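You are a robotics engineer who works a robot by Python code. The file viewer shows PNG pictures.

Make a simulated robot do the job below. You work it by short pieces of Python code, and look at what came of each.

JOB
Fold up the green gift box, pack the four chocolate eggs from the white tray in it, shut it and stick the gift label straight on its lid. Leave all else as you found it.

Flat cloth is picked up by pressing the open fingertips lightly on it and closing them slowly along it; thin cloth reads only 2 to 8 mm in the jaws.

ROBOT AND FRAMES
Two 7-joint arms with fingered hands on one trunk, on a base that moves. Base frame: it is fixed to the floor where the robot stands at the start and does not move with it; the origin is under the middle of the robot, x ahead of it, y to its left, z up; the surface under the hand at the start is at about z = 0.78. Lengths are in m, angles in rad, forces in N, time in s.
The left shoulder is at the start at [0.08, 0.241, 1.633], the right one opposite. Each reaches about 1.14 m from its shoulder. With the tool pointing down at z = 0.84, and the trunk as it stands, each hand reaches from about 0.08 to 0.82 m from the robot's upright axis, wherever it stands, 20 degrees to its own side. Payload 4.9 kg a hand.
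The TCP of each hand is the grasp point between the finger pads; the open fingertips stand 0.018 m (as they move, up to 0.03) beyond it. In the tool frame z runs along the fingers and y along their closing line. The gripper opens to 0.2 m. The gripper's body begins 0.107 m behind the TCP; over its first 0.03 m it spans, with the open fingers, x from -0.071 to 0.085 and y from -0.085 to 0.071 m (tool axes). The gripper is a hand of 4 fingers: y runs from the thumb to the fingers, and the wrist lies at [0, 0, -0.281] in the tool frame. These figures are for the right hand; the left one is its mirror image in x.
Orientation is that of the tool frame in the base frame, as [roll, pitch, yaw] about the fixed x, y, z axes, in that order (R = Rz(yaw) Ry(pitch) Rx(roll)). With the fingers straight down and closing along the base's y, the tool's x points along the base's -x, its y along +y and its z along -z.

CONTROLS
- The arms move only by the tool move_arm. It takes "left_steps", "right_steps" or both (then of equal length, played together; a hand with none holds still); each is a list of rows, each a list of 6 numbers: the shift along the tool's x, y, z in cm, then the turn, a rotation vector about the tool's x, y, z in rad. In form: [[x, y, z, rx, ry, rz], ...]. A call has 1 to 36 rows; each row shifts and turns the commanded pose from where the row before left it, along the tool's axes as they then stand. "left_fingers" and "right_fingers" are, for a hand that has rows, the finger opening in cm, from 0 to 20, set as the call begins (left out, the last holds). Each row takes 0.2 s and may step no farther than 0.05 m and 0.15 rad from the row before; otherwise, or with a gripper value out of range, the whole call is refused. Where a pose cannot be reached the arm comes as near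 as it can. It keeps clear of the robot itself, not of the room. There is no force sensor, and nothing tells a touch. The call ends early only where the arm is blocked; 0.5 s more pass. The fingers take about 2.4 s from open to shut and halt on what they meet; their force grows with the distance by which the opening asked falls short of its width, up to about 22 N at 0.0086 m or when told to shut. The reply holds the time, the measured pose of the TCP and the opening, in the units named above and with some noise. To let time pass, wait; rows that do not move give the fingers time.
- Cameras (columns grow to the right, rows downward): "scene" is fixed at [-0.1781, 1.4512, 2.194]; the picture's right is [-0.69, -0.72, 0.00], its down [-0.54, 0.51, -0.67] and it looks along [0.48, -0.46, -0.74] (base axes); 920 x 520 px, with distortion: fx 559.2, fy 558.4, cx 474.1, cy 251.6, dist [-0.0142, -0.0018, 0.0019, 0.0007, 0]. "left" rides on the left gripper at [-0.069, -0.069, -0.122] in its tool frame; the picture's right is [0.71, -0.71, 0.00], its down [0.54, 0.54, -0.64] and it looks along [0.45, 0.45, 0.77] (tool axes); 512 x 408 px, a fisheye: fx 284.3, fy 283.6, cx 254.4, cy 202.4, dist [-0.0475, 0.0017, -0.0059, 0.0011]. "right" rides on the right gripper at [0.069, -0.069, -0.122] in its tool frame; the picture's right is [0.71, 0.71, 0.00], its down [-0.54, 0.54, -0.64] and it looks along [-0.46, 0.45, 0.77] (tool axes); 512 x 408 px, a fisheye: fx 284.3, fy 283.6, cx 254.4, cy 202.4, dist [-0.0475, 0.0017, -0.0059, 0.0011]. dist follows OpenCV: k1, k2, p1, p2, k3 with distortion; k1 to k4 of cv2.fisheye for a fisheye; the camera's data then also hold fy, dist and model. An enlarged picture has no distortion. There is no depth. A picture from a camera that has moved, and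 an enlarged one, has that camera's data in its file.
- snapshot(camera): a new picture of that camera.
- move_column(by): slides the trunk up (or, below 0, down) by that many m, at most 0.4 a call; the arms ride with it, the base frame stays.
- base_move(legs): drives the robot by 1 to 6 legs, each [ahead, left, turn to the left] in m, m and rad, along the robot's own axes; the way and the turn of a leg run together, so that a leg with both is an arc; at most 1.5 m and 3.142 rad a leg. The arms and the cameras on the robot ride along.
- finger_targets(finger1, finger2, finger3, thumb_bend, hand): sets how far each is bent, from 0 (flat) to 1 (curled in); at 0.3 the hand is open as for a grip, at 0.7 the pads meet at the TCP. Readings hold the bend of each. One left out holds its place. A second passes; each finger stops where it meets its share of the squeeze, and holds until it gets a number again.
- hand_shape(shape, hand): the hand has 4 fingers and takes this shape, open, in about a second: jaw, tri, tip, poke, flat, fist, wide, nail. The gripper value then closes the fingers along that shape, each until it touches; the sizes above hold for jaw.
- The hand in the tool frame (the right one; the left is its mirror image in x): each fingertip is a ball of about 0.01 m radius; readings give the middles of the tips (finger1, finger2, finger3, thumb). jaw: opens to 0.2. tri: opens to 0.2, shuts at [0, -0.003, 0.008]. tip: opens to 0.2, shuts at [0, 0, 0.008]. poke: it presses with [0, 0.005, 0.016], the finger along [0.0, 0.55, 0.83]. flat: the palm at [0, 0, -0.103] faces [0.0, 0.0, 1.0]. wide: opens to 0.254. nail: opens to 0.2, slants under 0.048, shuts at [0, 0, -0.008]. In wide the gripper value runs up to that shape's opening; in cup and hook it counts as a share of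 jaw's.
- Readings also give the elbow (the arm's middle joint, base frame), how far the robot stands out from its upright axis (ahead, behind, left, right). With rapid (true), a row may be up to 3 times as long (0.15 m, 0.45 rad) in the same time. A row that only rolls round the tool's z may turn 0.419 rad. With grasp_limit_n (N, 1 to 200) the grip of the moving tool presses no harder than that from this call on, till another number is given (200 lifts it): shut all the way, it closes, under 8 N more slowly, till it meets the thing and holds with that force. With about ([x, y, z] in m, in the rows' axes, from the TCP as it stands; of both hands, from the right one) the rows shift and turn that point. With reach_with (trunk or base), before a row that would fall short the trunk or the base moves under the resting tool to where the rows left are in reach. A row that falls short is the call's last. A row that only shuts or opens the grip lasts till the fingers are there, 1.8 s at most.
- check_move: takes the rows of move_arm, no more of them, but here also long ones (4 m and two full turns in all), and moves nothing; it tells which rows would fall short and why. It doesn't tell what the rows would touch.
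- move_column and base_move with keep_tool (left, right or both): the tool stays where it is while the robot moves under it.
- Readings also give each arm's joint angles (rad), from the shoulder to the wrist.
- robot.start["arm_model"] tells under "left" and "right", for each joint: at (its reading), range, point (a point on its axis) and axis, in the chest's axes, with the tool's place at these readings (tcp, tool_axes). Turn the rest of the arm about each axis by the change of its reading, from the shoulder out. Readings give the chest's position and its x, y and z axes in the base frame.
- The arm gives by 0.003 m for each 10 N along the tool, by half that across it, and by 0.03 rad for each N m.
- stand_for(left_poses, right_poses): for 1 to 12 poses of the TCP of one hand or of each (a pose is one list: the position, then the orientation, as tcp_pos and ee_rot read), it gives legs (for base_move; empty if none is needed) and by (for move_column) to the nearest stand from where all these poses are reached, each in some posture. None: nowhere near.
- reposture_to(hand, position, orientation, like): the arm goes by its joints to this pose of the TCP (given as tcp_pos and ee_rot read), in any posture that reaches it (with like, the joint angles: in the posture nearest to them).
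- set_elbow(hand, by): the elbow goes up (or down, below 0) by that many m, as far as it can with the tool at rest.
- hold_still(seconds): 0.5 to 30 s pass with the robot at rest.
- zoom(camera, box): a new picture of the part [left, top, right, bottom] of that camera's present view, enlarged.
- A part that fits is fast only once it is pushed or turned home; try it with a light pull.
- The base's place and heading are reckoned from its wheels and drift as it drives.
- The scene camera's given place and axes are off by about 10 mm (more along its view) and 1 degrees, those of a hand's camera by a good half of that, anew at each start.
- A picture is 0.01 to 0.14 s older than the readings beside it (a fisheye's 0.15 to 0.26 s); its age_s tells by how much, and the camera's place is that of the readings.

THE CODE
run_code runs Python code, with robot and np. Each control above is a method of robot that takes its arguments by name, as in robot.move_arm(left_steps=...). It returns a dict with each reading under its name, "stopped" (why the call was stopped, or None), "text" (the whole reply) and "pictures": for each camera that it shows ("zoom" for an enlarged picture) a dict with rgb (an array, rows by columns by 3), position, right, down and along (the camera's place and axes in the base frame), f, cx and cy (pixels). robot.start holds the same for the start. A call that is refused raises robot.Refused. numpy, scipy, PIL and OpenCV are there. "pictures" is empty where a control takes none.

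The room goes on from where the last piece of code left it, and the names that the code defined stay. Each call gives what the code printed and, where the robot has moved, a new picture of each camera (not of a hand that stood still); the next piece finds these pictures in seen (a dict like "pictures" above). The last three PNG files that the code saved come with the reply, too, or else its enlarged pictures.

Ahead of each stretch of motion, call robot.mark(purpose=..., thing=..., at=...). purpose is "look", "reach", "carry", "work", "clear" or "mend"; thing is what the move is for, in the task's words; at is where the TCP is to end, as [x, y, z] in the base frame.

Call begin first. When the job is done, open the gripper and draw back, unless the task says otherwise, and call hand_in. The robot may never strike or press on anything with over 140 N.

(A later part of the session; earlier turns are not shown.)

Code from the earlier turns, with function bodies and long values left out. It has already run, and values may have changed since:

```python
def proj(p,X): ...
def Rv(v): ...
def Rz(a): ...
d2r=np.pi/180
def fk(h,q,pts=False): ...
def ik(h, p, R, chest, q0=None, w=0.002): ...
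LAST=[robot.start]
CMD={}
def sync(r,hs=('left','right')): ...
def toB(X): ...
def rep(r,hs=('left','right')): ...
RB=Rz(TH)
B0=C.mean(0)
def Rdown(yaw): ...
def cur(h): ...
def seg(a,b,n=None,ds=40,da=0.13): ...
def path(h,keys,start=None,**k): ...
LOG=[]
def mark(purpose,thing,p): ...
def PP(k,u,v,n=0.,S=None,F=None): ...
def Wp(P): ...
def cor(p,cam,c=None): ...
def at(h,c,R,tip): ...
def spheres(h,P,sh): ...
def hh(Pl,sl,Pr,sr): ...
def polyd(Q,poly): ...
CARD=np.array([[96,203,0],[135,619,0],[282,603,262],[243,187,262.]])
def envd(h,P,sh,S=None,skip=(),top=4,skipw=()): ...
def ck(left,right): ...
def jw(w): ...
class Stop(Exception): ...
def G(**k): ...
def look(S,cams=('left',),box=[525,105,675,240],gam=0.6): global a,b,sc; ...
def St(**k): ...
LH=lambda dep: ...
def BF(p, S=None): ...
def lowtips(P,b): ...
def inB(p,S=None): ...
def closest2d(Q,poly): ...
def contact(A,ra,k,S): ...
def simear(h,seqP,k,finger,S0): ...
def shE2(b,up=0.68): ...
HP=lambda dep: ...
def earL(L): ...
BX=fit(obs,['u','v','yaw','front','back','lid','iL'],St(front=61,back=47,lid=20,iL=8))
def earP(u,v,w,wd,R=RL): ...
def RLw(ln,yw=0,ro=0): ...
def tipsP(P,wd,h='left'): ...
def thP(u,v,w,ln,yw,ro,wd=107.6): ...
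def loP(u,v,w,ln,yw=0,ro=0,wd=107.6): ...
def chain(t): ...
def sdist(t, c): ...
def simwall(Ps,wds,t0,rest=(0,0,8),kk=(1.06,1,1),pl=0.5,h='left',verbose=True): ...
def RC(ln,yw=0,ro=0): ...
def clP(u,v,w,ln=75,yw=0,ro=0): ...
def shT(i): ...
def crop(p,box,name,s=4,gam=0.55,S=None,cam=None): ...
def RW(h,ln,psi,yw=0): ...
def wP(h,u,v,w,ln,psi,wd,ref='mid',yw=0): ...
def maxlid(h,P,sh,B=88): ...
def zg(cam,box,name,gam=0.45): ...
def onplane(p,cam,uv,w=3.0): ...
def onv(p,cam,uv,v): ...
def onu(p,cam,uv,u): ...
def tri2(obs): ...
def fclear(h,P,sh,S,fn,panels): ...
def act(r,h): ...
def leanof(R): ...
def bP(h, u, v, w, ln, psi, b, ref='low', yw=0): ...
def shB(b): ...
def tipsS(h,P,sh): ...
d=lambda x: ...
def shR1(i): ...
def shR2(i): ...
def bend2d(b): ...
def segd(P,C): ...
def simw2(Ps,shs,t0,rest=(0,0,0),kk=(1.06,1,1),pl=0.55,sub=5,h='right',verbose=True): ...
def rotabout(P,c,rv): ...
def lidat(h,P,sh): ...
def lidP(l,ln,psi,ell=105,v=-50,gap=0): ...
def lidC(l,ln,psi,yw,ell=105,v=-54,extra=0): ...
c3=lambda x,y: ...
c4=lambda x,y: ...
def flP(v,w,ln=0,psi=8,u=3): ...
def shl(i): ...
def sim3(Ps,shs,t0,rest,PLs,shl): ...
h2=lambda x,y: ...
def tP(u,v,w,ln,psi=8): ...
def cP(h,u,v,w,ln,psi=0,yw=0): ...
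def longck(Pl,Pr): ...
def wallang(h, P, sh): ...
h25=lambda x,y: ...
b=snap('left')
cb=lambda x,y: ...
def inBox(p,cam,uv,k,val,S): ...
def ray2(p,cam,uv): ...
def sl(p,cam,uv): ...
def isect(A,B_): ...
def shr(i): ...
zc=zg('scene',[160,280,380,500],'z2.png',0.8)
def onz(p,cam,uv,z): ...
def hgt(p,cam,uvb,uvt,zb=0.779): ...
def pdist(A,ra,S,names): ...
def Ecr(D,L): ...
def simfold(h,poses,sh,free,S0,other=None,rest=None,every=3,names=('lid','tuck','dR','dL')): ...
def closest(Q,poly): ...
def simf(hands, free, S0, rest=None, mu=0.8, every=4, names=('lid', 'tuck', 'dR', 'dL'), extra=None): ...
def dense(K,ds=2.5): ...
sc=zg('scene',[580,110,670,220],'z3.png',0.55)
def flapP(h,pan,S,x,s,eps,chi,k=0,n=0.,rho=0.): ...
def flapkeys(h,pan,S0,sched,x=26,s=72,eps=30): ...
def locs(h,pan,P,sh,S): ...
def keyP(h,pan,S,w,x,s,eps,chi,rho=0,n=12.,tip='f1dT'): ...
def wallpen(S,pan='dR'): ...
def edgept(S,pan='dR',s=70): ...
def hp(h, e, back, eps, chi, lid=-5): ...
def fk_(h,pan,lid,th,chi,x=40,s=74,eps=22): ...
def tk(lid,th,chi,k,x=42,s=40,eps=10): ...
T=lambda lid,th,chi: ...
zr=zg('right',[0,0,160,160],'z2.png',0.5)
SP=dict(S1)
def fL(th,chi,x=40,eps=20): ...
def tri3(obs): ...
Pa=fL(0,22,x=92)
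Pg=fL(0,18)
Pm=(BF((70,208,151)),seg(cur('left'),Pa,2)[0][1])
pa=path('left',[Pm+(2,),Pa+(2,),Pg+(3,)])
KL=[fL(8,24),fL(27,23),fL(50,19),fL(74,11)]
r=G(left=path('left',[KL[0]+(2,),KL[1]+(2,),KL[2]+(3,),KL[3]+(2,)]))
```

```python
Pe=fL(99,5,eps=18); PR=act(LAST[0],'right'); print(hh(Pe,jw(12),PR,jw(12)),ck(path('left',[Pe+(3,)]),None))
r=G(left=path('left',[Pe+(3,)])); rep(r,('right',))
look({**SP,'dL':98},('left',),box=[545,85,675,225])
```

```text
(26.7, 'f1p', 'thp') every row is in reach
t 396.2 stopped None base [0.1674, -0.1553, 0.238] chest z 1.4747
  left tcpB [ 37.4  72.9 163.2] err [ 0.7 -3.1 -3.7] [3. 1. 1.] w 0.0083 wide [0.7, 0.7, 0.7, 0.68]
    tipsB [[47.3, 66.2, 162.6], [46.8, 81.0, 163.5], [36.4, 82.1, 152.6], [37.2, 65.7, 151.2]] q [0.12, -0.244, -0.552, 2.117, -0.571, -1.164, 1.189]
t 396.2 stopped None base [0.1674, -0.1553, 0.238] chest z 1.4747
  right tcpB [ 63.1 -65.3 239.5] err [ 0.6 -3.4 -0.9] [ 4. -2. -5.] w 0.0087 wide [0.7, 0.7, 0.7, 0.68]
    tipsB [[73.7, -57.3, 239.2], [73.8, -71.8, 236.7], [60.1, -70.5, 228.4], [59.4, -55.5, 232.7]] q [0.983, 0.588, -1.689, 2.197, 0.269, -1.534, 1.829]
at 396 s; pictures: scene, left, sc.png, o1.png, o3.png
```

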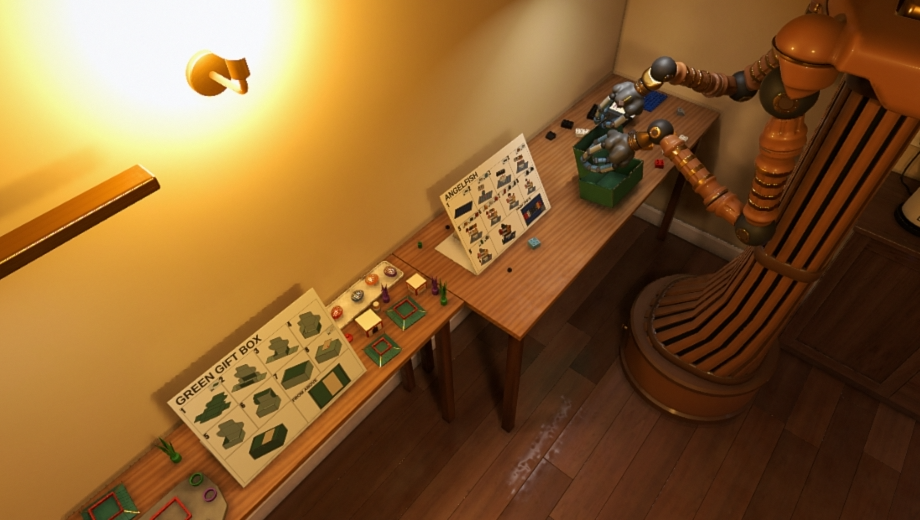

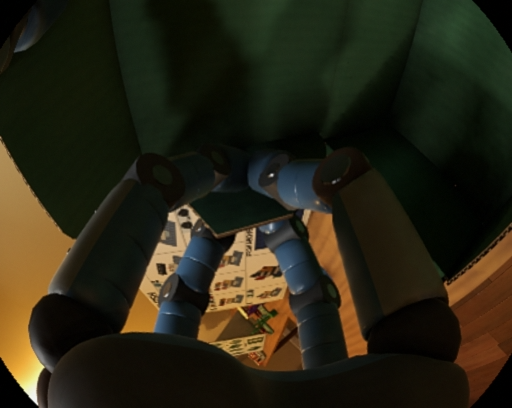

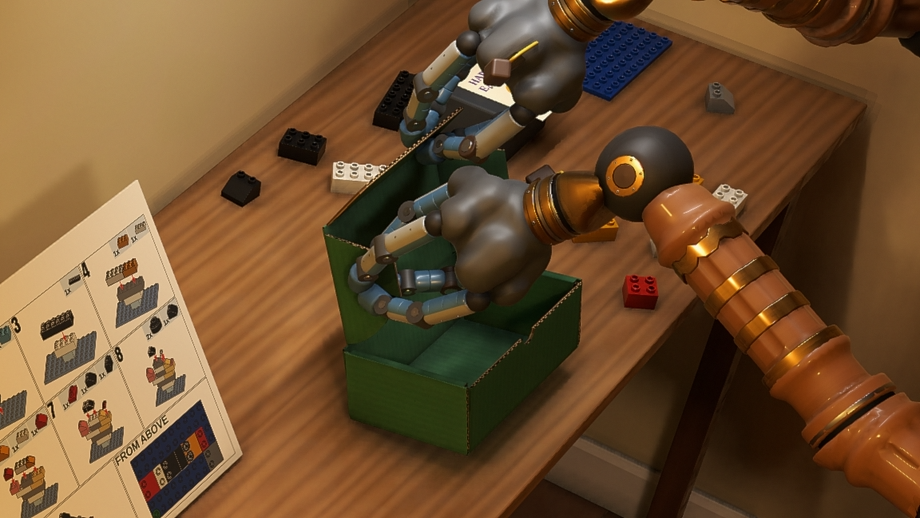

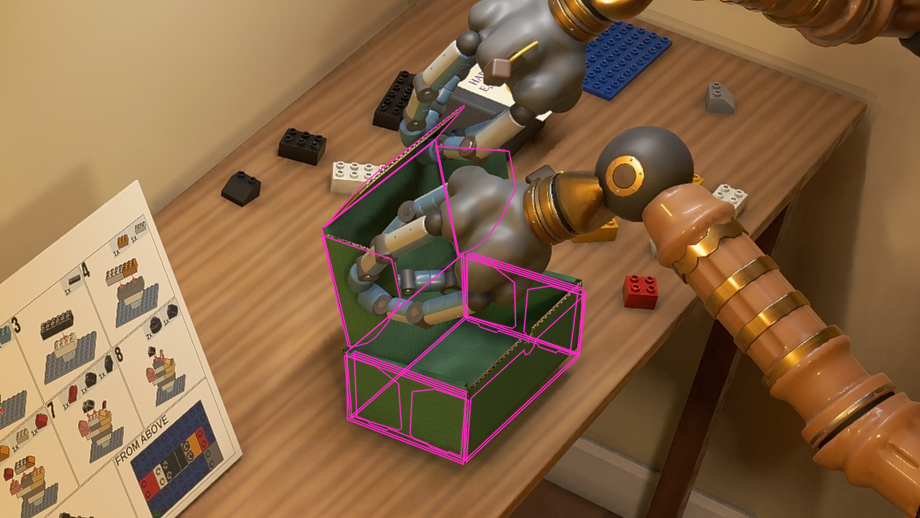

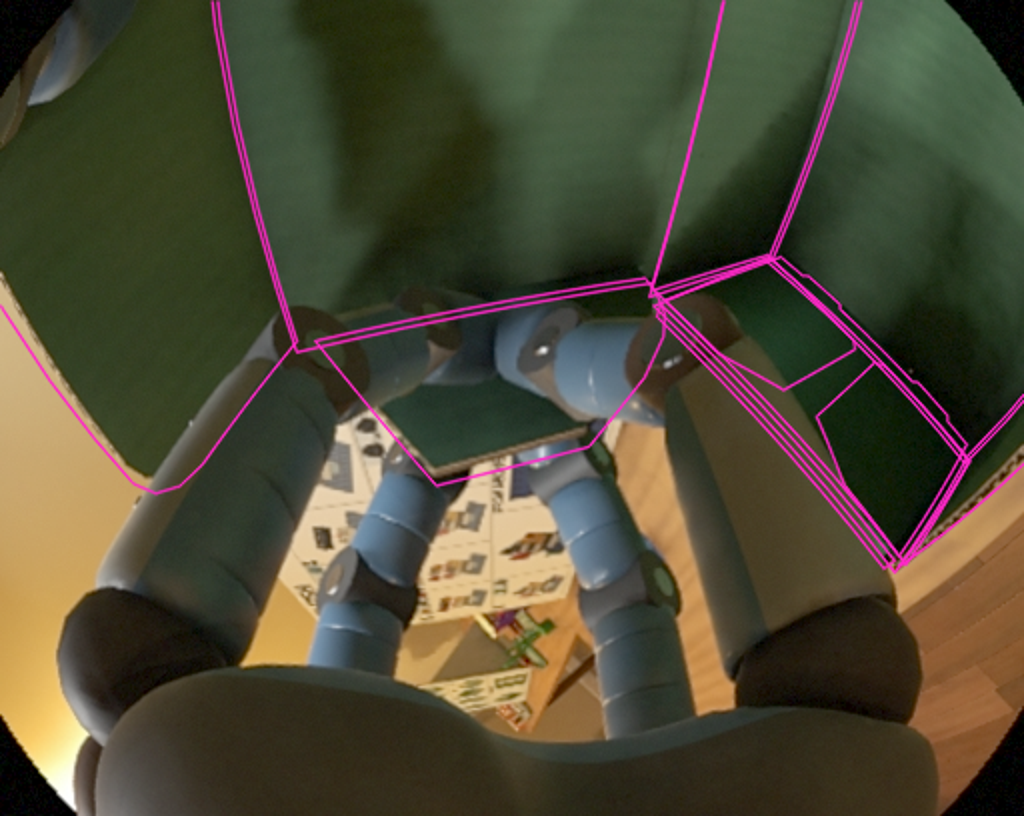

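```python
def oB(x,y,z=0.779): return toB([x,y,z])*1000
EG={k:oB(*v,0.8005) for k,v in dict(purple=(0.8845,0.838),orange=(0.8985,0.9015),blue=(0.8755,0.9725),red=(0.864,1.056)).items()}
g0,g1=oB(0.648,1.10),oB(0.584,1.514); e_=(g1-g0)/np.linalg.norm(g1-g0); nr=np.array([e_[1],-e_[0],0])
GC=[g0,g1,g1+nr*148+[0,0,262],g0+nr*148+[0,0,262]]
print(proj(cor(zc,'scene'),Wp(np.array(GC))).round(0),'expect top corners (219,288),(561,17)')
print({k:v.round(0) for k,v in EG.items()},np.round(GC))
print('wall u at eggs',375+0.085*EG['orange'][1], oB(0.963,0.777),oB(0.928,1.059))
CAPS=[(oB(0.811,0.909),87,16),(oB(0.732,0.777),87,16),(oB(0.683,0.782),123,22),(oB(0.802,0.954),33,11),(oB(0.767,1.004),36,40),(oB(0.787,0.805),36,33),(oB(0.72,0.87),25,60),(oB(0.66,1.0),25,50),(oB(0.76,1.08),20,15)]
def quadd(a,C):
    C=np.array(C); e1=C[1]-C[0]; e1/=np.linalg.norm(e1); e2=C[3]-C[0]; e2=e2-e1*(e1@e2); e2/=np.linalg.norm(e2); Rc=np.stack([e1,e2,np.cross(e1,e2)],1)
    Q=(a-C[0])@Rc; return np.hypot(polyd(Q[:,:2],((C-C[0])@Rc)[:,:2]),Q[:,2])
def back(C): 
    C=np.array(C,float); h_=C[3]-C[0]; h_[2]=0; return [C[0]+2*h_*0.95,C[1]+2*h_*0.95,C[2],C[3]]
def roomd(a,ra,skip=(),eggs=()):
    D={'WALL':375+0.085*a[:,1]-a[:,0]-ra,'gcard':np.minimum(quadd(a,GC),quadd(a,back(GC)))-ra,'acard':np.minimum(quadd(a,CARD),quadd(a,back(CARD)))-ra}
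    for i,(c,h_,r_) in enumerate(CAPS): D['cap%d'%i]=np.hypot(np.maximum(np.linalg.norm(a[:,:2]-c[:2],axis=1)-r_,0),np.maximum(a[:,2]-h_,0))-ra
    for k in eggs: D[k]=np.linalg.norm(a-EG[k],axis=1)-21-ra
    return {k:v for k,v in D.items() if k not in skip}
def sided(P,sh,eggs=(),top=3,h='left'):
    a,ra,na=spheres(h,P,sh); D=roomd(a,ra,eggs=eggs); return sorted((round(float(v.min()),1),na[v.argmin()],k) for k,v in D.items())[:top]
def HR(camaz,lnaz,ln):
    # left hand pointing down, camera toward azimuth camaz (box frame, deg), wrist leaning toward lnaz by ln
    R0=Rdown(0); c=R0@np.array([-1,-1,0.]); R=Rz(camaz*d2r-np.arctan2(c[1],c[0]))@R0
    return Rv(np.array([-np.sin(lnaz*d2r),np.cos(lnaz*d2r),0])*ln*d2r)@R
def eP(c,camaz,lnaz,ln,back=0.):
    R=HR(camaz,lnaz,ln); return at('left',np.array(c,float)-R[:,2]*back,R,np.array([0,0,8.]))
P=eP(EG['orange'],-90,180,22); A,ra,na=spheres('left',P,jw(58)); print(A[na.index('cam')]-EG['orange'],A[na.index('wrist')]-EG['orange'])
order=['purple','orange','blue','red']
for i,k in enumerate(order):
    res=[]
    for camaz in range(-140,-49,10):
        for lnaz in range(165,246,10):
            for ln in (16,20,24,28):
                c=min(sided(eP(EG[k],camaz,lnaz,ln,b_),jw(56),eggs=order[i+1:],top=1)[0] for b_ in (0,40))
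                res.append((c,camaz,lnaz,ln))
    res.sort(reverse=True); print(k,[r_ for r_ in res if r_[3]==20][:2],[r_ for r_ in res if r_[3]==24][:2],res[:1])
```

```text
[[688. 213.]
 [398. 487.]
 [219. 288.]
 [562.  19.]] expect top corners (219,288),(561,17)
{'purple': array([368., 779.,  21.]), 'orange': array([396., 838.,  21.]), 'blue': array([390., 912.,  21.]), 'red': array([398., 996.,  21.])} [[ 198. 1088.    0.]
 [ 229. 1506.    0.]
 [ 377. 1494.  262.]
 [ 345. 1077.  262.]]
wall u at eggs 446.20424538280577 [430.94645273 701.79494504   0.        ] [460.96138057 984.36901339   0.        ]
[-50.19728352 -97.5807358  124.24263651] [-68.5530066    0.         169.67464539]
purple [((9.0, 'thm', 'cap5'), -100, 225, 20), ((9.0, 'f2dT', 'orange'), -100, 235, 20)] [((10.5, 'f2dT', 'orange'), -100, 235, 24), ((10.2, 'f2dT', 'orange'), -100, 245, 24)] [((11.7, 'f2dT', 'orange'), -100, 245, 28)]
orange [((1.5, 'f2p', 'WALL'), -100, 185, 20), ((1.4, 'f2p', 'WALL'), -100, 175, 20)] [((5.3, 'f2m', 'WALL'), -100, 165, 24), ((3.4, 'f3p', 'cap0'), -100, 175, 24)] [((5.3, 'f2m', 'WALL'), -100, 165, 24)]
blue [((-1.8, 'f3m', 'cap4'), -80, 215, 20), ((-2.9, 'thp', 'cap0'), -90, 245, 20)] [((-0.7, 'f1p', 'WALL'), -80, 225, 24), ((-2.1, 'thp', 'cap0'), -90, 245, 24)] [((-0.7, 'f1p', 'WALL'), -80, 225, 24)]
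red [((4.9, 'f2p', 'gcard'), -80, 185, 20), ((4.1, 'f1p', 'WALL'), -80, 195, 20)] [((8.8, 'f1p', 'WALL'), -80, 195, 24), ((7.9, 'f2p', 'gcard'), -80, 185, 24)] [((8.8, 'f1p', 'WALL'), -80, 195, 24)]
at 396 s; pictures: none, as the robot has not moved
```

```python
SF=St(u=-52.,v=-4.,yaw=-7.5,lid=-8.,tuck=48.,dL=48.,dR=48.)
def ikat(h,P,ch,q0,w=0.002):
    q,e1,e2=ik(h,B0+RB@(P[0]/1000),RB@P[1],ch,np.array(q0),w); T_,RT,Pts=fk(h,q,True); el=Rz(ch[3])@Pts[3]+np.array(ch[:3]); return q,e1*1000,e2,toB(el)*1000
tg=[eP(EG['purple'],-100,215,22),eP(EG['red'],-80,190,24),eP(EG['orange'],-100,180,24),eP(BF((0,-55,21),SF),172.5,82.5,28),eP(BF((0,35,21),SF),172.5,82.5,0),eP(BF((-25,35,170),SF),172.5,140,12)]
qn=np.array([0,0,0,1.2,0,-1.6,0.])
for y in (0.25,0.32,0.39,0.46):
  x=0.167-(y+0.155)*0.1455
  for hd in (0.238,0.0,-0.25,-0.5):
    for cz in (1.473,1.38):
        o=[ikat('left',P,(x,y,cz,hd),qn) for P in tg]
        print(round(x,3),y,hd,cz,[ (round(float(e1)),round(float(q[3]),1),round(float(q[5]),2)) for q,e1,e2,el in o])
```

```text
0.108 0.25 0.238 1.473 [(0, 0.7, -1.08), (34, 0.2, -0.73), (0, 0.3, -0.86), (0, 0.9, -1.16), (0, 0.9, -1.53), (0, 1.5, -1.79)]
0.108 0.25 0.238 1.38 [(0, 1.0, -1.33), (4, 0.2, -0.89), (0, 0.8, -1.21), (0, 1.2, -1.37), (0, 1.1, -1.75), (0, 1.6, -1.97)]
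0.108 0.25 0.0 1.473 [(0, 1.0, -1.2), (8, 0.2, -0.78), (0, 0.8, -1.09), (0, 1.2, -1.22), (0, 1.1, -1.63), (0, 1.7, -1.86)]
0.108 0.25 0.0 1.38 [(0, 1.2, -1.42), (0, 0.7, -1.16), (0, 1.1, -1.33), (0, 1.4, -1.43), (0, 1.3, -1.85), (0, 1.7, -2.0)]
0.108 0.25 -0.25 1.473 [(0, 1.2, -1.25), (0, 0.5, -0.96), (0, 1.0, -1.18), (0, 1.4, -1.28), (0, 1.4, -1.72), (0, 1.8, -1.92)]
0.108 0.25 -0.25 1.38 [(0, 1.4, -1.47), (0, 0.9, -1.26), (0, 1.2, -1.41), (0, 1.6, -1.49), (0, 1.5, -1.93), (0, 1.9, -2.0)]
0.108 0.25 -0.5 1.473 [(0, 1.3, -1.27), (0, 0.5, -1.0), (0, 1.1, -1.23), (0, 1.6, -1.33), (0, 1.6, -1.78), (0, 2.0, -1.97)]
0.108 0.25 -0.5 1.38 [(0, 1.5, -1.48), (0, 0.9, -1.28), (0, 1.3, -1.45), (0, 1.8, -1.54), (0, 1.7, -1.99), (0, 2.1, -2.0)]
0.098 0.32 0.238 1.473 [(0, 0.8, -1.14), (11, 0.2, -0.75), (0, 0.6, -0.99), (0, 0.6, -0.99), (1, 0.2, -1.23), (0, 1.3, -1.7)]
0.098 0.32 0.238 1.38 [(0, 1.0, -1.38), (0, 0.7, -1.12), (0, 1.0, -1.26), (0, 0.9, -1.25), (0, 0.8, -1.61), (0, 1.4, -1.88)]
0.098 0.32 0.0 1.473 [(0, 1.1, -1.25), (0, 0.6, -1.0), (0, 1.0, -1.14), (0, 0.9, -1.12), (0, 0.8, -1.51), (0, 1.4, -1.78)]
0.098 0.32 0.0 1.38 [(0, 1.3, -1.46), (0, 1.0, -1.26), (0, 1.2, -1.36), (0, 1.2, -1.33), (0, 1.1, -1.74), (0, 1.5, -1.97)]
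0.098 0.32 -0.25 1.473 [(0, 1.3, -1.3), (0, 0.9, -1.1), (0, 1.1, -1.22), (0, 1.2, -1.2), (0, 1.1, -1.63), (0, 1.6, -1.86)]
0.098 0.32 -0.25 1.38 [(0, 1.5, -1.51), (0, 1.1, -1.34), (0, 1.4, -1.43), (0, 1.4, -1.41), (0, 1.3, -1.85), (0, 1.7, -2.0)]
0.098 0.32 -0.5 1.473 [(0, 1.4, -1.31), (0, 0.9, -1.14), (0, 1.2, -1.27), (0, 1.4, -1.27), (0, 1.4, -1.72), (0, 1.8, -1.93)]
0.098 0.32 -0.5 1.38 [(0, 1.6, -1.52), (0, 1.1, -1.37), (0, 1.4, -1.48), (0, 1.6, -1.48), (0, 1.5, -1.93), (0, 1.9, -2.0)]
0.088 0.39 0.238 1.473 [(0, 0.8, -1.18), (0, 0.5, -0.92), (0, 0.8, -1.04), (27, 0.2, -0.74), (32, 0.2, -1.14), (0, 1.0, -1.57)]
0.088 0.39 0.238 1.38 [(0, 1.1, -1.41), (0, 0.9, -1.21), (0, 1.0, -1.29), (0, 0.4, -1.01), (11, 0.2, -1.29), (0, 1.1, -1.75)]
0.088 0.39 0.0 1.473 [(0, 1.1, -1.28), (0, 0.9, -1.09), (0, 1.1, -1.16), (0, 0.4, -0.9), (7, 0.2, -1.19), (0, 1.2, -1.68)]
0.088 0.39 0.0 1.38 [(0, 1.3, -1.5), (0, 1.1, -1.32), (0, 1.3, -1.38), (0, 0.9, -1.2), (0, 0.7, -1.56), (0, 1.3, -1.86)]
0.088 0.39 -0.25 1.473 [(0, 1.3, -1.33), (0, 1.1, -1.17), (0, 1.2, -1.24), (0, 0.9, -1.09), (0, 0.8, -1.49), (0, 1.4, -1.78)]
0.088 0.39 -0.25 1.38 [(0, 1.5, -1.54), (0, 1.3, -1.39), (0, 1.4, -1.45), (0, 1.2, -1.31), (0, 1.0, -1.73), (0, 1.5, -1.96)]
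0.088 0.39 -0.5 1.473 [(0, 1.4, -1.35), (0, 1.1, -1.21), (0, 1.3, -1.28), (0, 1.2, -1.19), (0, 1.1, -1.63), (0, 1.6, -1.87)]
0.088 0.39 -0.5 1.38 [(0, 1.6, -1.56), (0, 1.3, -1.42), (0, 1.5, -1.49), (0, 1.4, -1.4), (0, 1.3, -1.85), (0, 1.7, -2.0)]
0.078 0.46 0.238 1.473 [(0, 0.8, -1.2), (0, 0.7, -1.01), (0, 0.8, -1.06), (68, 0.2, -0.65), (67, 0.2, -1.05), (0, 0.4, -1.28)]
0.078 0.46 0.238 1.38 [(0, 1.0, -1.43), (0, 1.0, -1.27), (0, 1.1, -1.3), (37, 0.2, -0.81), (44, 0.2, -1.2), (0, 0.7, -1.55)]
0.078 0.46 0.0 1.473 [(0, 1.1, -1.31), (0, 1.0, -1.14), (0, 1.1, -1.18), (37, 0.2, -0.7), (41, 0.2, -1.11), (0, 0.8, -1.52)]
0.078 0.46 0.0 1.38 [(0, 1.3, -1.52), (0, 1.2, -1.36), (0, 1.3, -1.4), (7, 0.2, -0.87), (19, 0.2, -1.27), (0, 1.0, -1.71)]
0.078 0.46 -0.25 1.473 [(0, 1.3, -1.36), (0, 1.2, -1.21), (0, 1.3, -1.25), (0, 0.3, -0.81), (12, 0.2, -1.18), (0, 1.1, -1.67)]
0.078 0.46 -0.25 1.38 [(0, 1.5, -1.57), (0, 1.4, -1.42), (0, 1.5, -1.46), (0, 0.8, -1.17), (0, 0.6, -1.52), (0, 1.2, -1.84)]
0.078 0.46 -0.5 1.473 [(0, 1.5, -1.38), (0, 1.3, -1.24), (0, 1.4, -1.29), (0, 0.9, -1.07), (0, 0.8, -1.48), (0, 1.4, -1.78)]
0.078 0.46 -0.5 1.38 [(0, 1.6, -1.59), (0, 1.5, -1.46), (0, 1.6, -1.5), (0, 1.1, -1.3), (0, 1.0, -1.72), (0, 1.5, -1.96)]
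at 396 s; pictures: none, as the robot has not moved
```

```python
Pn=cur('left'); Pr1=(Pn[0]-Pn[1][:,2]*50+d((0,14,0)),Pn[1])
PtL=(oB(0.51,0.34,1.02),HR(-69,231,24))
Pm=(Pr1[0]+d((-50,70,25)),seg(Pr1,PtL,4)[0][1])
Lp=path('left',[Pn+(1,),Pr1+(3,),Pm+(2,),PtL+(6,)])
PRc=cur('right'); edge=PP('base',66.5,0,-1.5,S=SP); ax=Rz(SP['yaw']*d2r)@np.array([0,1,0.])
def rotP(P,c,rv): Rr=Rv(rv); return (c+Rr@(P[0]-c),Rr@P[1])
Rp=[PRc]*6+[rotP(PRc,edge,ax*(-11.5*d2r*s_)) for s_ in (0.2,0.45,0.7,0.9,1.0)]
for i,P in enumerate(Lp): print(P[0].round(0),envd('left',P,jw(45),{**SP,'dL':50},top=2),hh(P,jw(45),Rp[min(i,len(Rp)-1)],jw(12))[0])
print(ck(Lp,Rp))
```

```text
[ 37.  76. 167.] [(-0.8, 'f2dT', 'dL'), (15.1, 'f1dT', 'lid')] 21.4
[ 25.  79. 178.] [(8.5, 'f2dT', 'dL'), (27.5, 'f1p', 'tuck')] 23.0
[ 13.  81. 189.] [(18.6, 'f2dT', 'dL'), (35.1, 'f1p', 'tuck')] 24.7
[  1.  84. 200.] [(30.4, 'f2dT', 'dL'), (42.2, 'f1m', 'tuck')] 26.6
[-21. 121. 212.] [(48.8, 'f1dT', 'dL'), (60.2, 'f1m', 'tuck')] 53.1
[-43. 158. 225.] [(65.9, 'f1dT', 'dL'), (90.2, 'f1m', 'tuck')] 77.9
[-54. 195. 227.] [(86.4, 'f1d', 'dL'), (103.0, 'thm', 'oL')] 85.0
[-65. 231. 230.] [(113.3, 'f1m', 'dL'), (123.5, 'thm', 'oL')] 90.3
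[-76. 268. 233.] [(142.9, 'f1m', 'dL'), (149.9, 'thm', 'oL')] 106.6
[-87. 305. 236.] [(175.6, 'f1p', 'dL'), (179.7, 'thm', 'oL')] 132.6
[-98. 342. 238.] [(206.3, 'f1p', 'dL'), (207.1, 'thdT', 'table')] 165.2
[-110.  379.  241.] [(210.4, 'thdT', 'table'), (225.8, 'f1dT', 'BRICK')] 201.5
every row is in reach
at 396 s; pictures: scene
```

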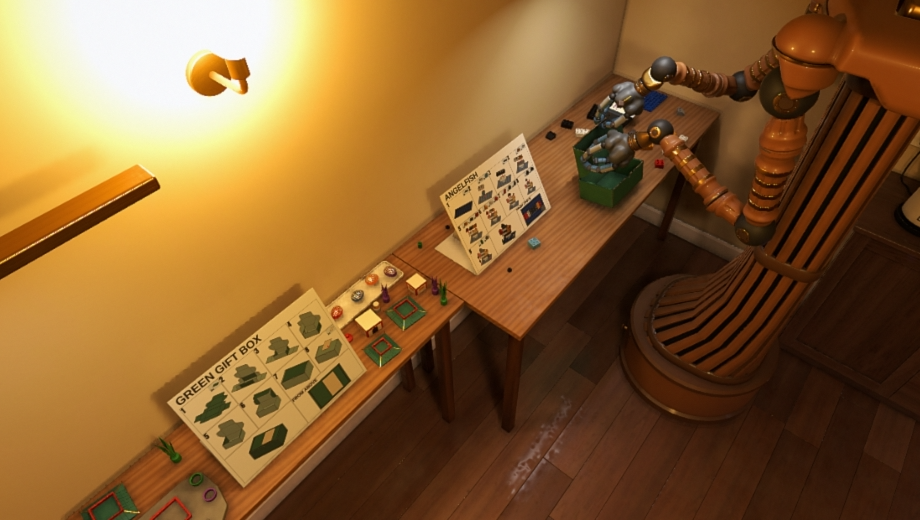

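```python
mark('clear',"lid's left flap; stand the gift box flat",PtL[0])
r=G(left=Lp,right=Rp,lf=4.8)
look(SF,('right',),box=[555,85,675,220])
```

```text
t 400.1 stopped None base [0.1674, -0.1552, 0.238] chest z 1.4742
  left tcpB [-111.4  377.9  237.4] err [-1.8 -1.3 -3.6] [-7. -5.  0.] w 0.0482 wide [0.61, 0.61, 0.6, 0.6]
    tipsB [[-80.2, 366.2, 234.7], [-97.2, 408.9, 243.2], [-139.2, 394.7, 226.4], [-121.2, 352.9, 217.5]] q [0.417, -0.169, -0.161, 2.477, -0.276, -1.943, 0.737]
  right tcpB [ 14.4 -56.  246.2] err [ 0.1 -0.7  0.3] [ 4. -3. -1.] w 0.0088 wide [0.7, 0.7, 0.7, 0.68]
    tipsB [[24.9, -48.0, 247.8], [25.5, -63.0, 244.7], [13.8, -60.7, 233.7], [12.1, -46.4, 238.5]] q [1.168, 0.595, -2.035, 2.33, -0.052, -1.457, 1.923]
at 400 s; pictures: scene, right, left, sc.png, o1.png, o2.png
```

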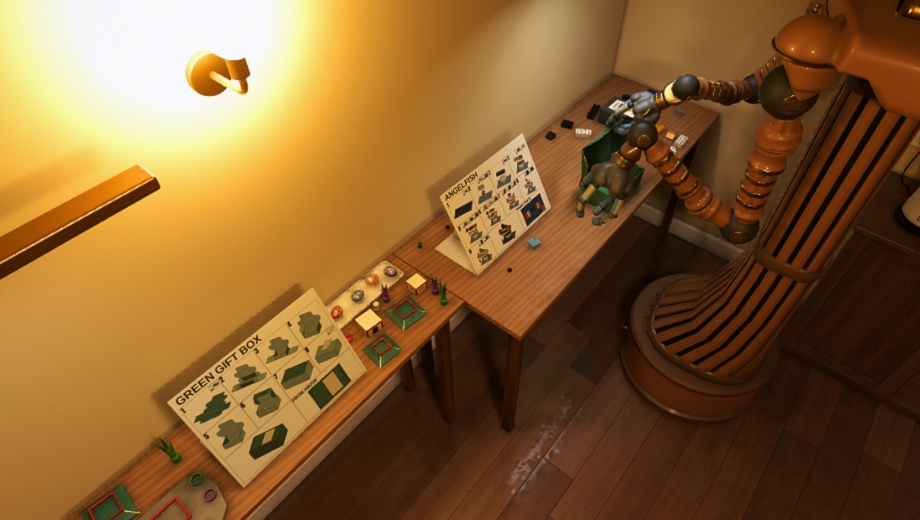

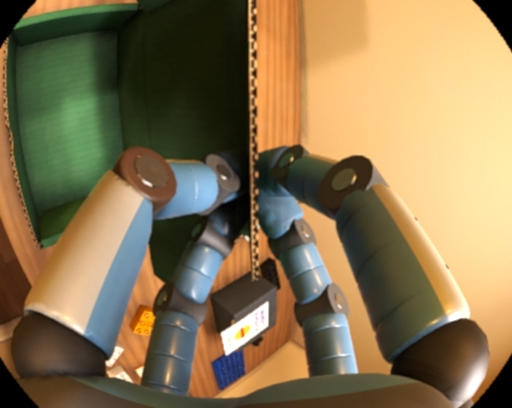

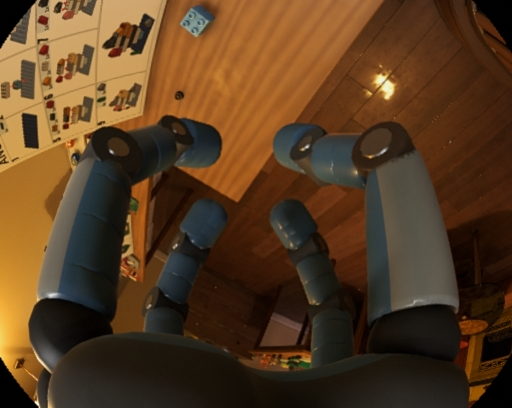

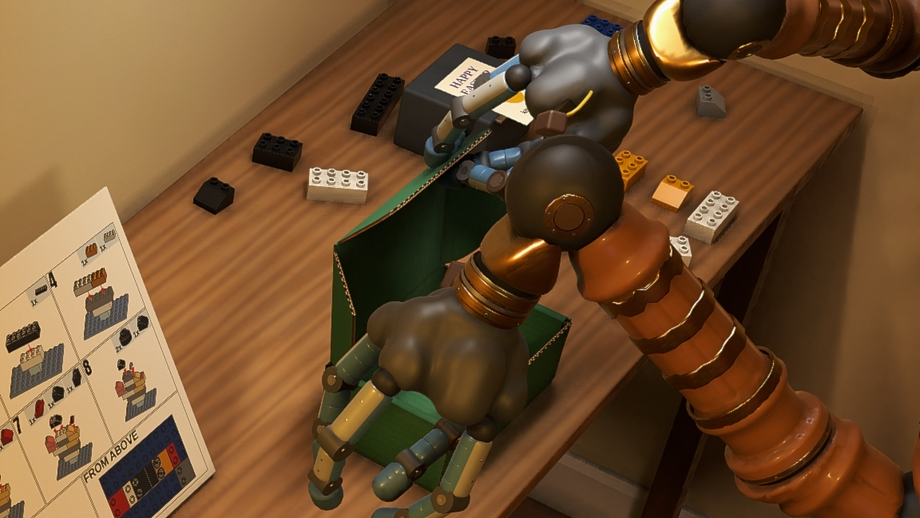

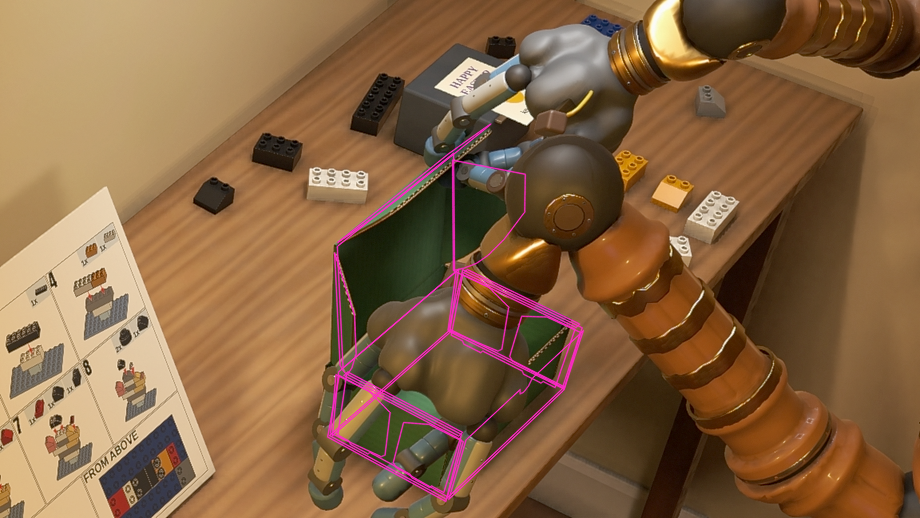

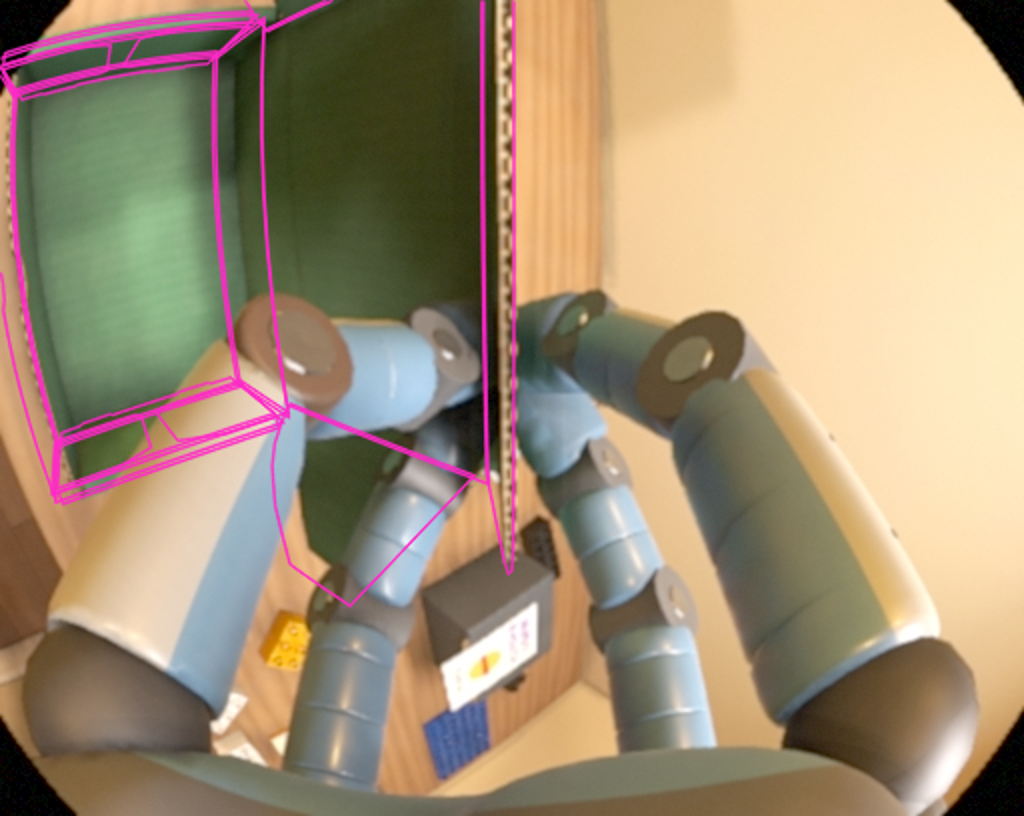

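```python
SF.update(u=-41,lid=-4.,tuck=52.)
BX.update(SF)
Pn=cur('right'); Pr1=(Pn[0]-Pn[1][:,2]*52+d((-3,0,-4)),Pn[1])
PtR=(oB(0.588,-0.362,1.01),RW('right',22,20,5))
Pm=(Pr1[0]+d((-50,-50,5)),seg(Pr1,PtR,5)[0][1])
Rp=path('right',[Pn+(1,),Pr1+(2,),Pm+(2,),PtR+(8,)])
print([envd('right',P,jw(45),top=1)[0] for P in Rp],ck(None,Rp))
mark('clear',"lid's tuck",PtR[0])
r=G(right=Rp,rf=4.5)
look(BX,('right',),box=[555,85,675,220])
```

```text
[(8.1, 'thdT', 'tuck'), (10.6, 'thdT', 'tuck'), (12.1, 'f2dT', 'tuck'), (26.3, 'f2dT', 'tuck'), (52.7, 'f2dT', 'tuck'), (71.5, 'f2dT', 'tuck'), (92.4, 'f2dT', 'tuck'), (108.9, 'f2dT', 'dR'), (121.5, 'f2dT', 'dR'), (138.2, 'f2dT', 'dR'), (158.1, 'f2dT', 'dR'), (180.6, 'f2dT', 'dR'), (178.6, 'thdT', 'BRICK')] right hand would fall short: row 6, 7, 8, 9, 10, 11, 12, 13, 14, 15, 16, 17, 18, 19, 20, 21, 22, 23 (row 6: joint 4 at its end (1 is at the shoulder); short by 0.005 m and 0.017 rad; another posture of the arm reaches the last pose; with reach_with the robot l
t 402.9 stopped None base [0.1674, -0.1553, 0.238] chest z 1.4735
  right tcpB [-63.3 -94.6 280.8] err [129.8 227.5  49.8] [  620.   101. -1195.] w 0.0454 wide [0.61, 0.61, 0.61, 0.61]
    tipsB [[-46.8, -69.0, 293.1], [-34.9, -113.2, 288.4], [-68.7, -117.8, 256.5], [-79.5, -73.2, 262.5]] q [1.285, 0.805, -2.203, 2.564, 0.016, -1.478, 1.864]
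at 403 s; pictures: scene, right, sc.png, o1.png, o2.png
```

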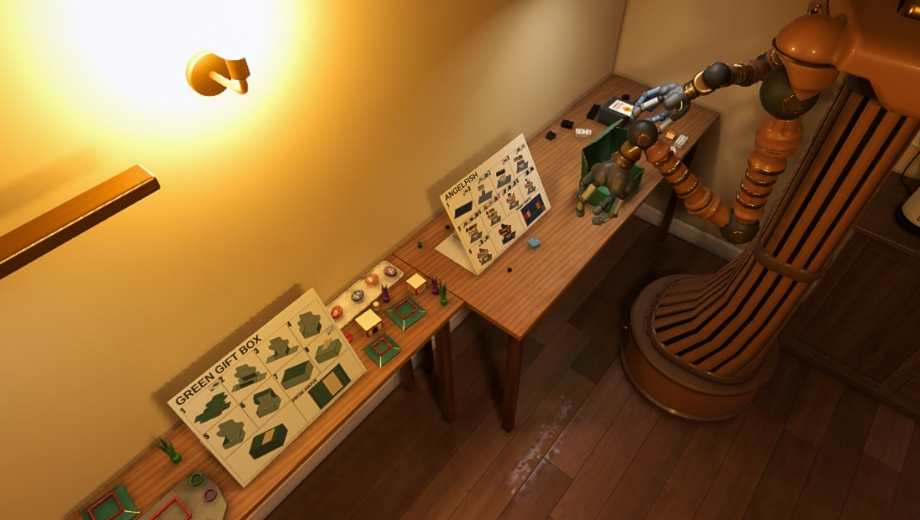

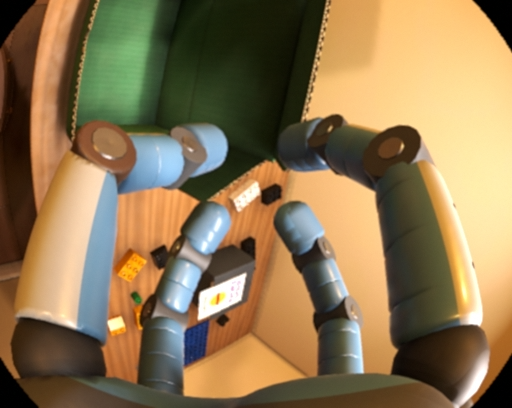

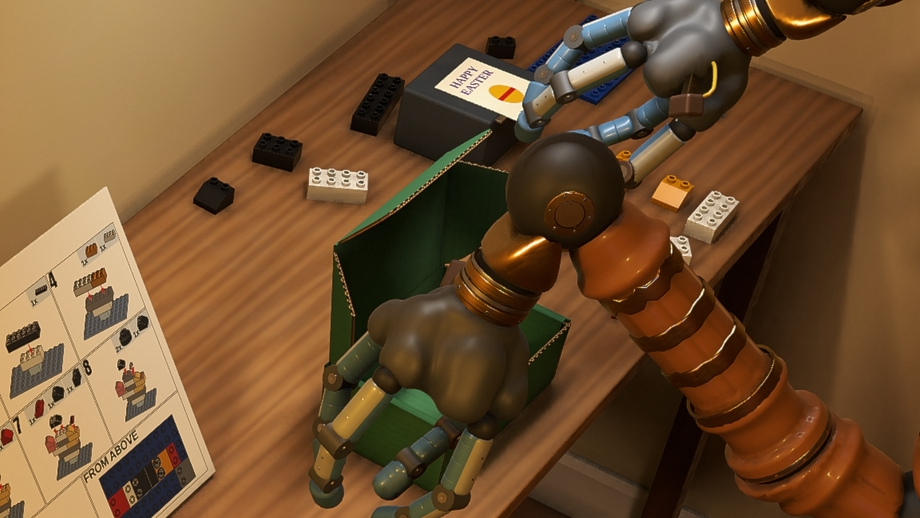

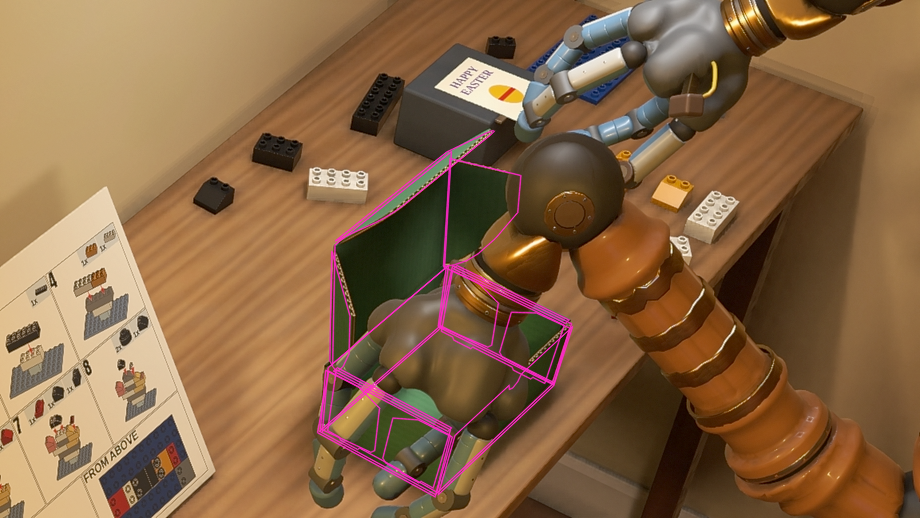

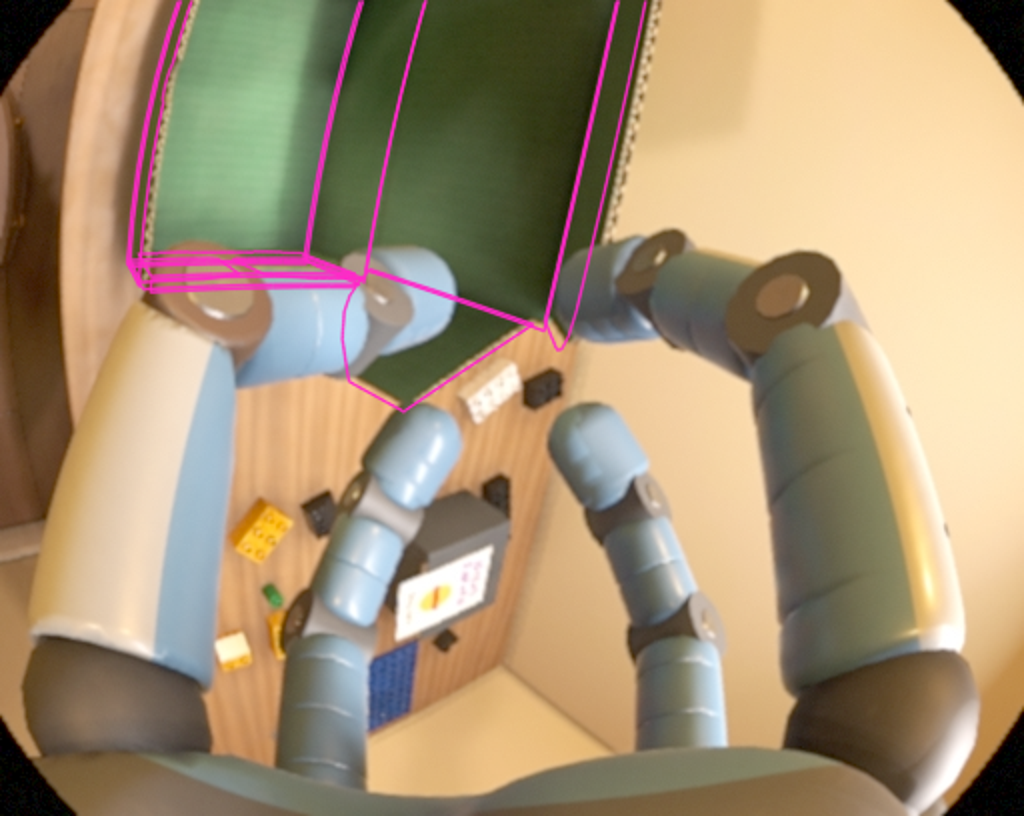

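```python
sync(LAST[0],('right',))
def GO(left=None,right=None,**k):
    t=ck(left,right)
    if not t.startswith('every row'): print('NOT RUN:',t); raise Stop(t)
    return G(left=left,right=right,**k)
for nm,tgt in (('a',(oB(0.66,-0.406,0.95),RW('right',22,18,0))),('b',(oB(0.66,-0.38,0.94),RW('right',28,15,0)))):
    Rp=path('right',[tgt+(11,)]); print(nm,[envd('right',P,jw(45),top=1)[0][0] for P in Rp],ck(None,Rp))
```

```text
a [42.4, 53.1, 71.8, 78.3, 86.0, 101.5, 122.2, 141.2, 130.9, 121.4, 113.8] right hand would fall short: row 1, 2, 3 (row 1: joint 4 at its end (1 is at the shoulder); short by 0.019 m and 0.07 rad; another posture of the arm reaches the last pose; with reach_with the robot looks for a place from which the rows are in reach)
b [41.5, 50.5, 67.4, 72.1, 78.5, 90.8, 106.9, 125.2, 122.6, 111.8, 101.3] right hand would fall short: row 1 (row 1: joint 4 at its end (1 is at the shoulder); short by 0.018 m and 0.07 rad; another posture of the arm reaches the last pose; with reach_with the robot looks for a place from which the rows are in reach)
at 403 s; pictures: scene
```

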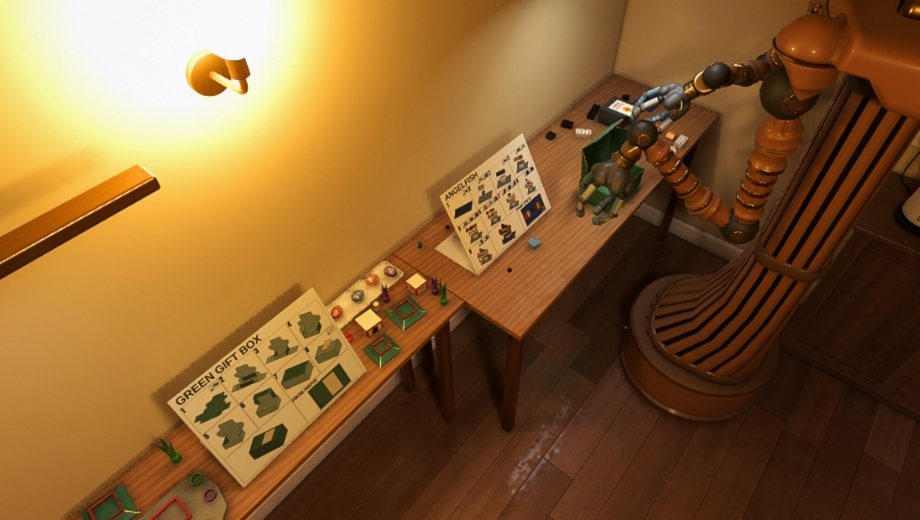

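```python
print(LAST[0]['text'][:500])
print(ck(None,[cur('right')]))
tgt=(oB(0.66,-0.39,0.945),RW('right',25,16,0)); c=cur('right')
Pm=(c[0]+[0,-35,-35],seg(c,tgt,7)[0][1])
Rp=path('right',[Pm+(2,),tgt+(10,)]); print([envd('right',P,jw(45),top=1)[0][0] for P in Rp],ck(None,Rp))
```

```text
t: 402.9
left_tcp_pos: [0.5097, 0.3392, 1.0178]
left_ee_rot: [2.736, 0.112, 2.932]
left_grip_width: 0.0482
left_shape: wide
left_bend: [0.61, 0.61, 0.6, 0.6]
left_fingertips: [[-0.0327, 0.0, 0.007], [-0.0003, 0.0337, 0.008], [0.0334, 0.0002, 0.008], [0.0005, -0.0325, 0.0079]]
left_joint angles: [0.414, -0.168, -0.162, 2.475, -0.283, -1.943, 0.738]
left_elbow: [0.1655, 0.0736, 1.0265]
right_tcp_pos: [0.6627, -0.1109, 1.0598]
right_ee_rot: [2.606, -0.597, 1.386]
right_grip_width: 0.0454
right_shap
every row is in reach
[32.5, 33.9, 50.7, 57.2, 63.4, 75.0, 92.6, 113.1, 131.3, 121.9, 114.3, 106.9] every row is in reach
at 403 s; pictures: scene
```

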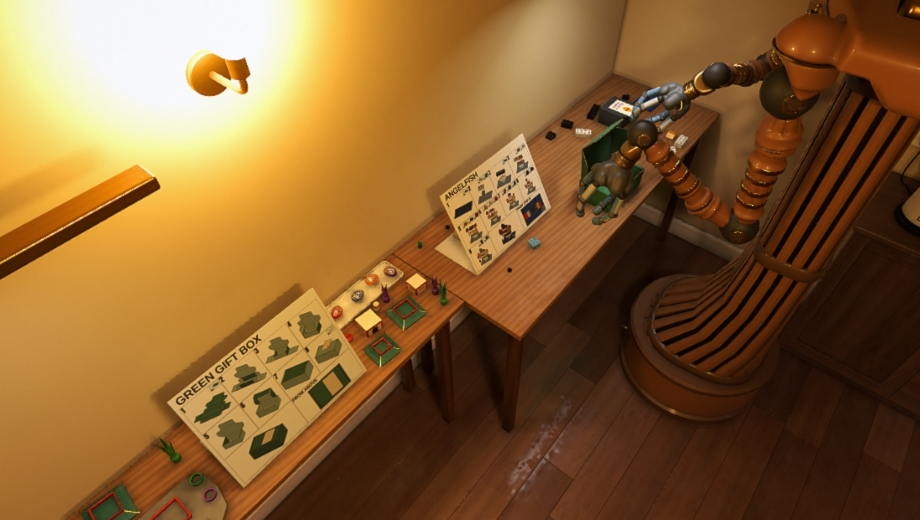

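```python
mark('clear',"lid's tuck",tgt[0])
r=GO(right=Rp,rf=0)
print(r['right_elbow'],r['stands out'])
def drive(legs,**k):
    o=LAST[0]['robot x, y, heading']; r=robot.base_move(legs=legs,**k); n=r['robot x, y, heading']; Rr=Rz(n[2]-o[2])
    for h in CMD: CMD[h]=(Rr@(CMD[h][0]-[o[0],o[1],0])+[n[0],n[1],0],Rr@CMD[h][1])
    LOG.append(r); rep(r); 
    if r['stopped']: print(r['text'][:400])
    return r
def leg(tx,ty,th):
    o=LAST[0]['robot x, y, heading']; dth=th-o[2]; v=Rz(-o[2]-dth/2)@np.array([tx-o[0],ty-o[1],0]); v=v/np.sinc(dth/2/np.pi); return [float(v[0]),float(v[1]),float(dth)]
print(leg(0.10,0.325,-0.22))
mark('reach','chocolate eggs on the white tray',oB(0.626,0.617,1.02))
r=drive([leg(0.10,0.325,-0.22)])
```

```text
t 405.7 stopped None base [0.1673, -0.1553, 0.238] chest z 1.4727
  right tcpB [-131.  -366.5  165.9] err [-1.6 -0.8 -0.1] [ 5. -1.  1.] w 0.0 wide [0.69, 0.7, 0.69, 0.7]
    tipsB [[-135.7, -354.5, 159.4], [-122.7, -358.4, 162.3], [-120.5, -370.5, 156.3], [-133.8, -367.6, 154.6]] q [1.381, 1.723, -2.555, 2.279, 0.531, -0.274, 0.74]
[0.5049, -0.766, 1.5061] [0.518, 0.3, 0.462, 0.766]
[-0.06352842769648377, 0.4851151232471942, -0.45799999999999996]
t 409.0 stopped None base [0.1048, 0.3337, -0.224] chest z 1.4726
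  left tcpB [ 69.2 628.2 237.6] err [-5.  -0.1 -3.4] [-2. -3.  6.] w 0.0482 wide [0.61, 0.61, 0.6, 0.6]
    tipsB [[92.1, 604.0, 234.8], [95.7, 649.7, 243.6], [51.6, 655.6, 226.7], [49.4, 610.2, 217.5]] q [0.442, -0.166, -0.187, 2.477, -0.288, -1.946, 0.731]
  right tcpB [-277.5  -27.4  165.9] err [-1.9  2.4 -0.1] [-5.  1.  1.] w 0.0 wide [0.69, 0.7, 0.69, 0.7]
    tipsB [[-276.4, -14.5, 159.3], [-266.5, -23.7, 162.3], [-269.9, -35.7, 156.3], [-280.6, -27.1, 154.6]] q [1.384, 1.721, -2.552, 2.285, 0.525, -0.286, 0.742]
at 409 s; pictures: scene, right, left
```

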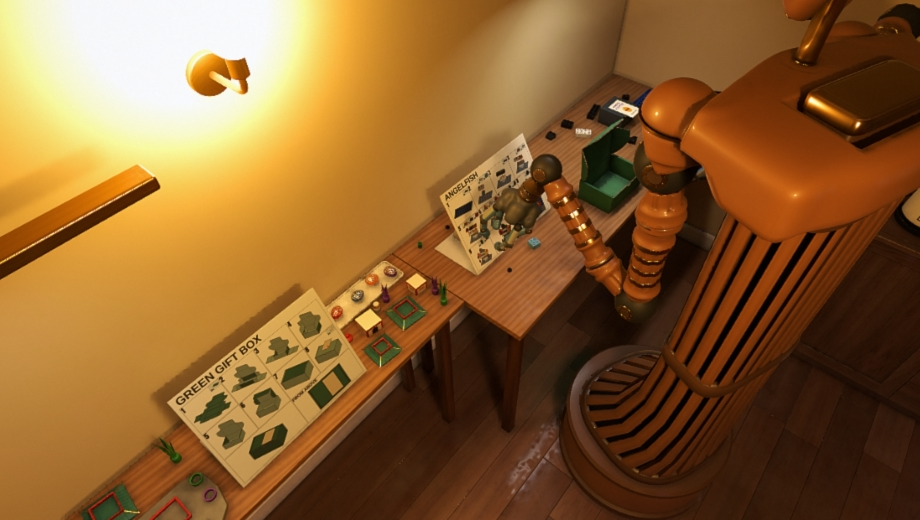

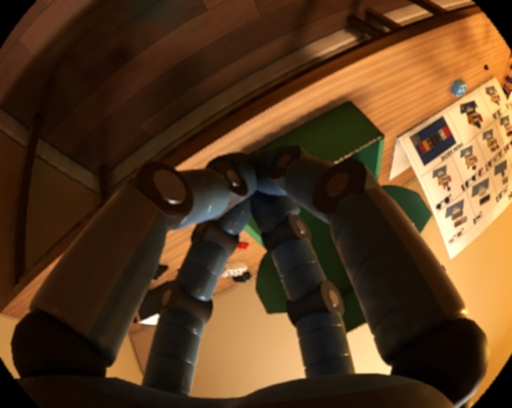

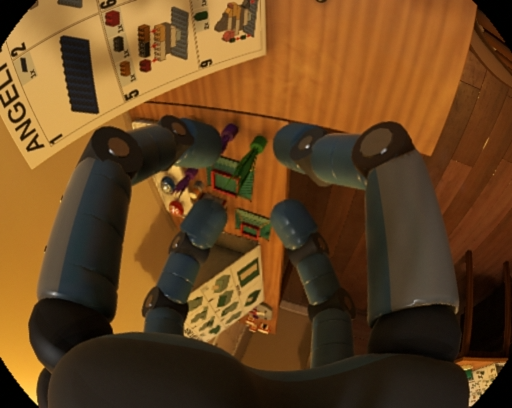

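```python
zl=zg('left',[140,20,320,260],'z1.png',0.6); zr=zg('right',[310,50,510,270],'z2.png',0.6); zs=zg('scene',[400,110,660,300],'z3.png',0.8)
print(zl['rgb'].shape,zr['rgb'].shape,zs['rgb'].shape)
```

```text
(512, 512, 3) (512, 512, 3) (518, 920, 3)
at 409 s; pictures: z1.png, z2.png, z3.png
```

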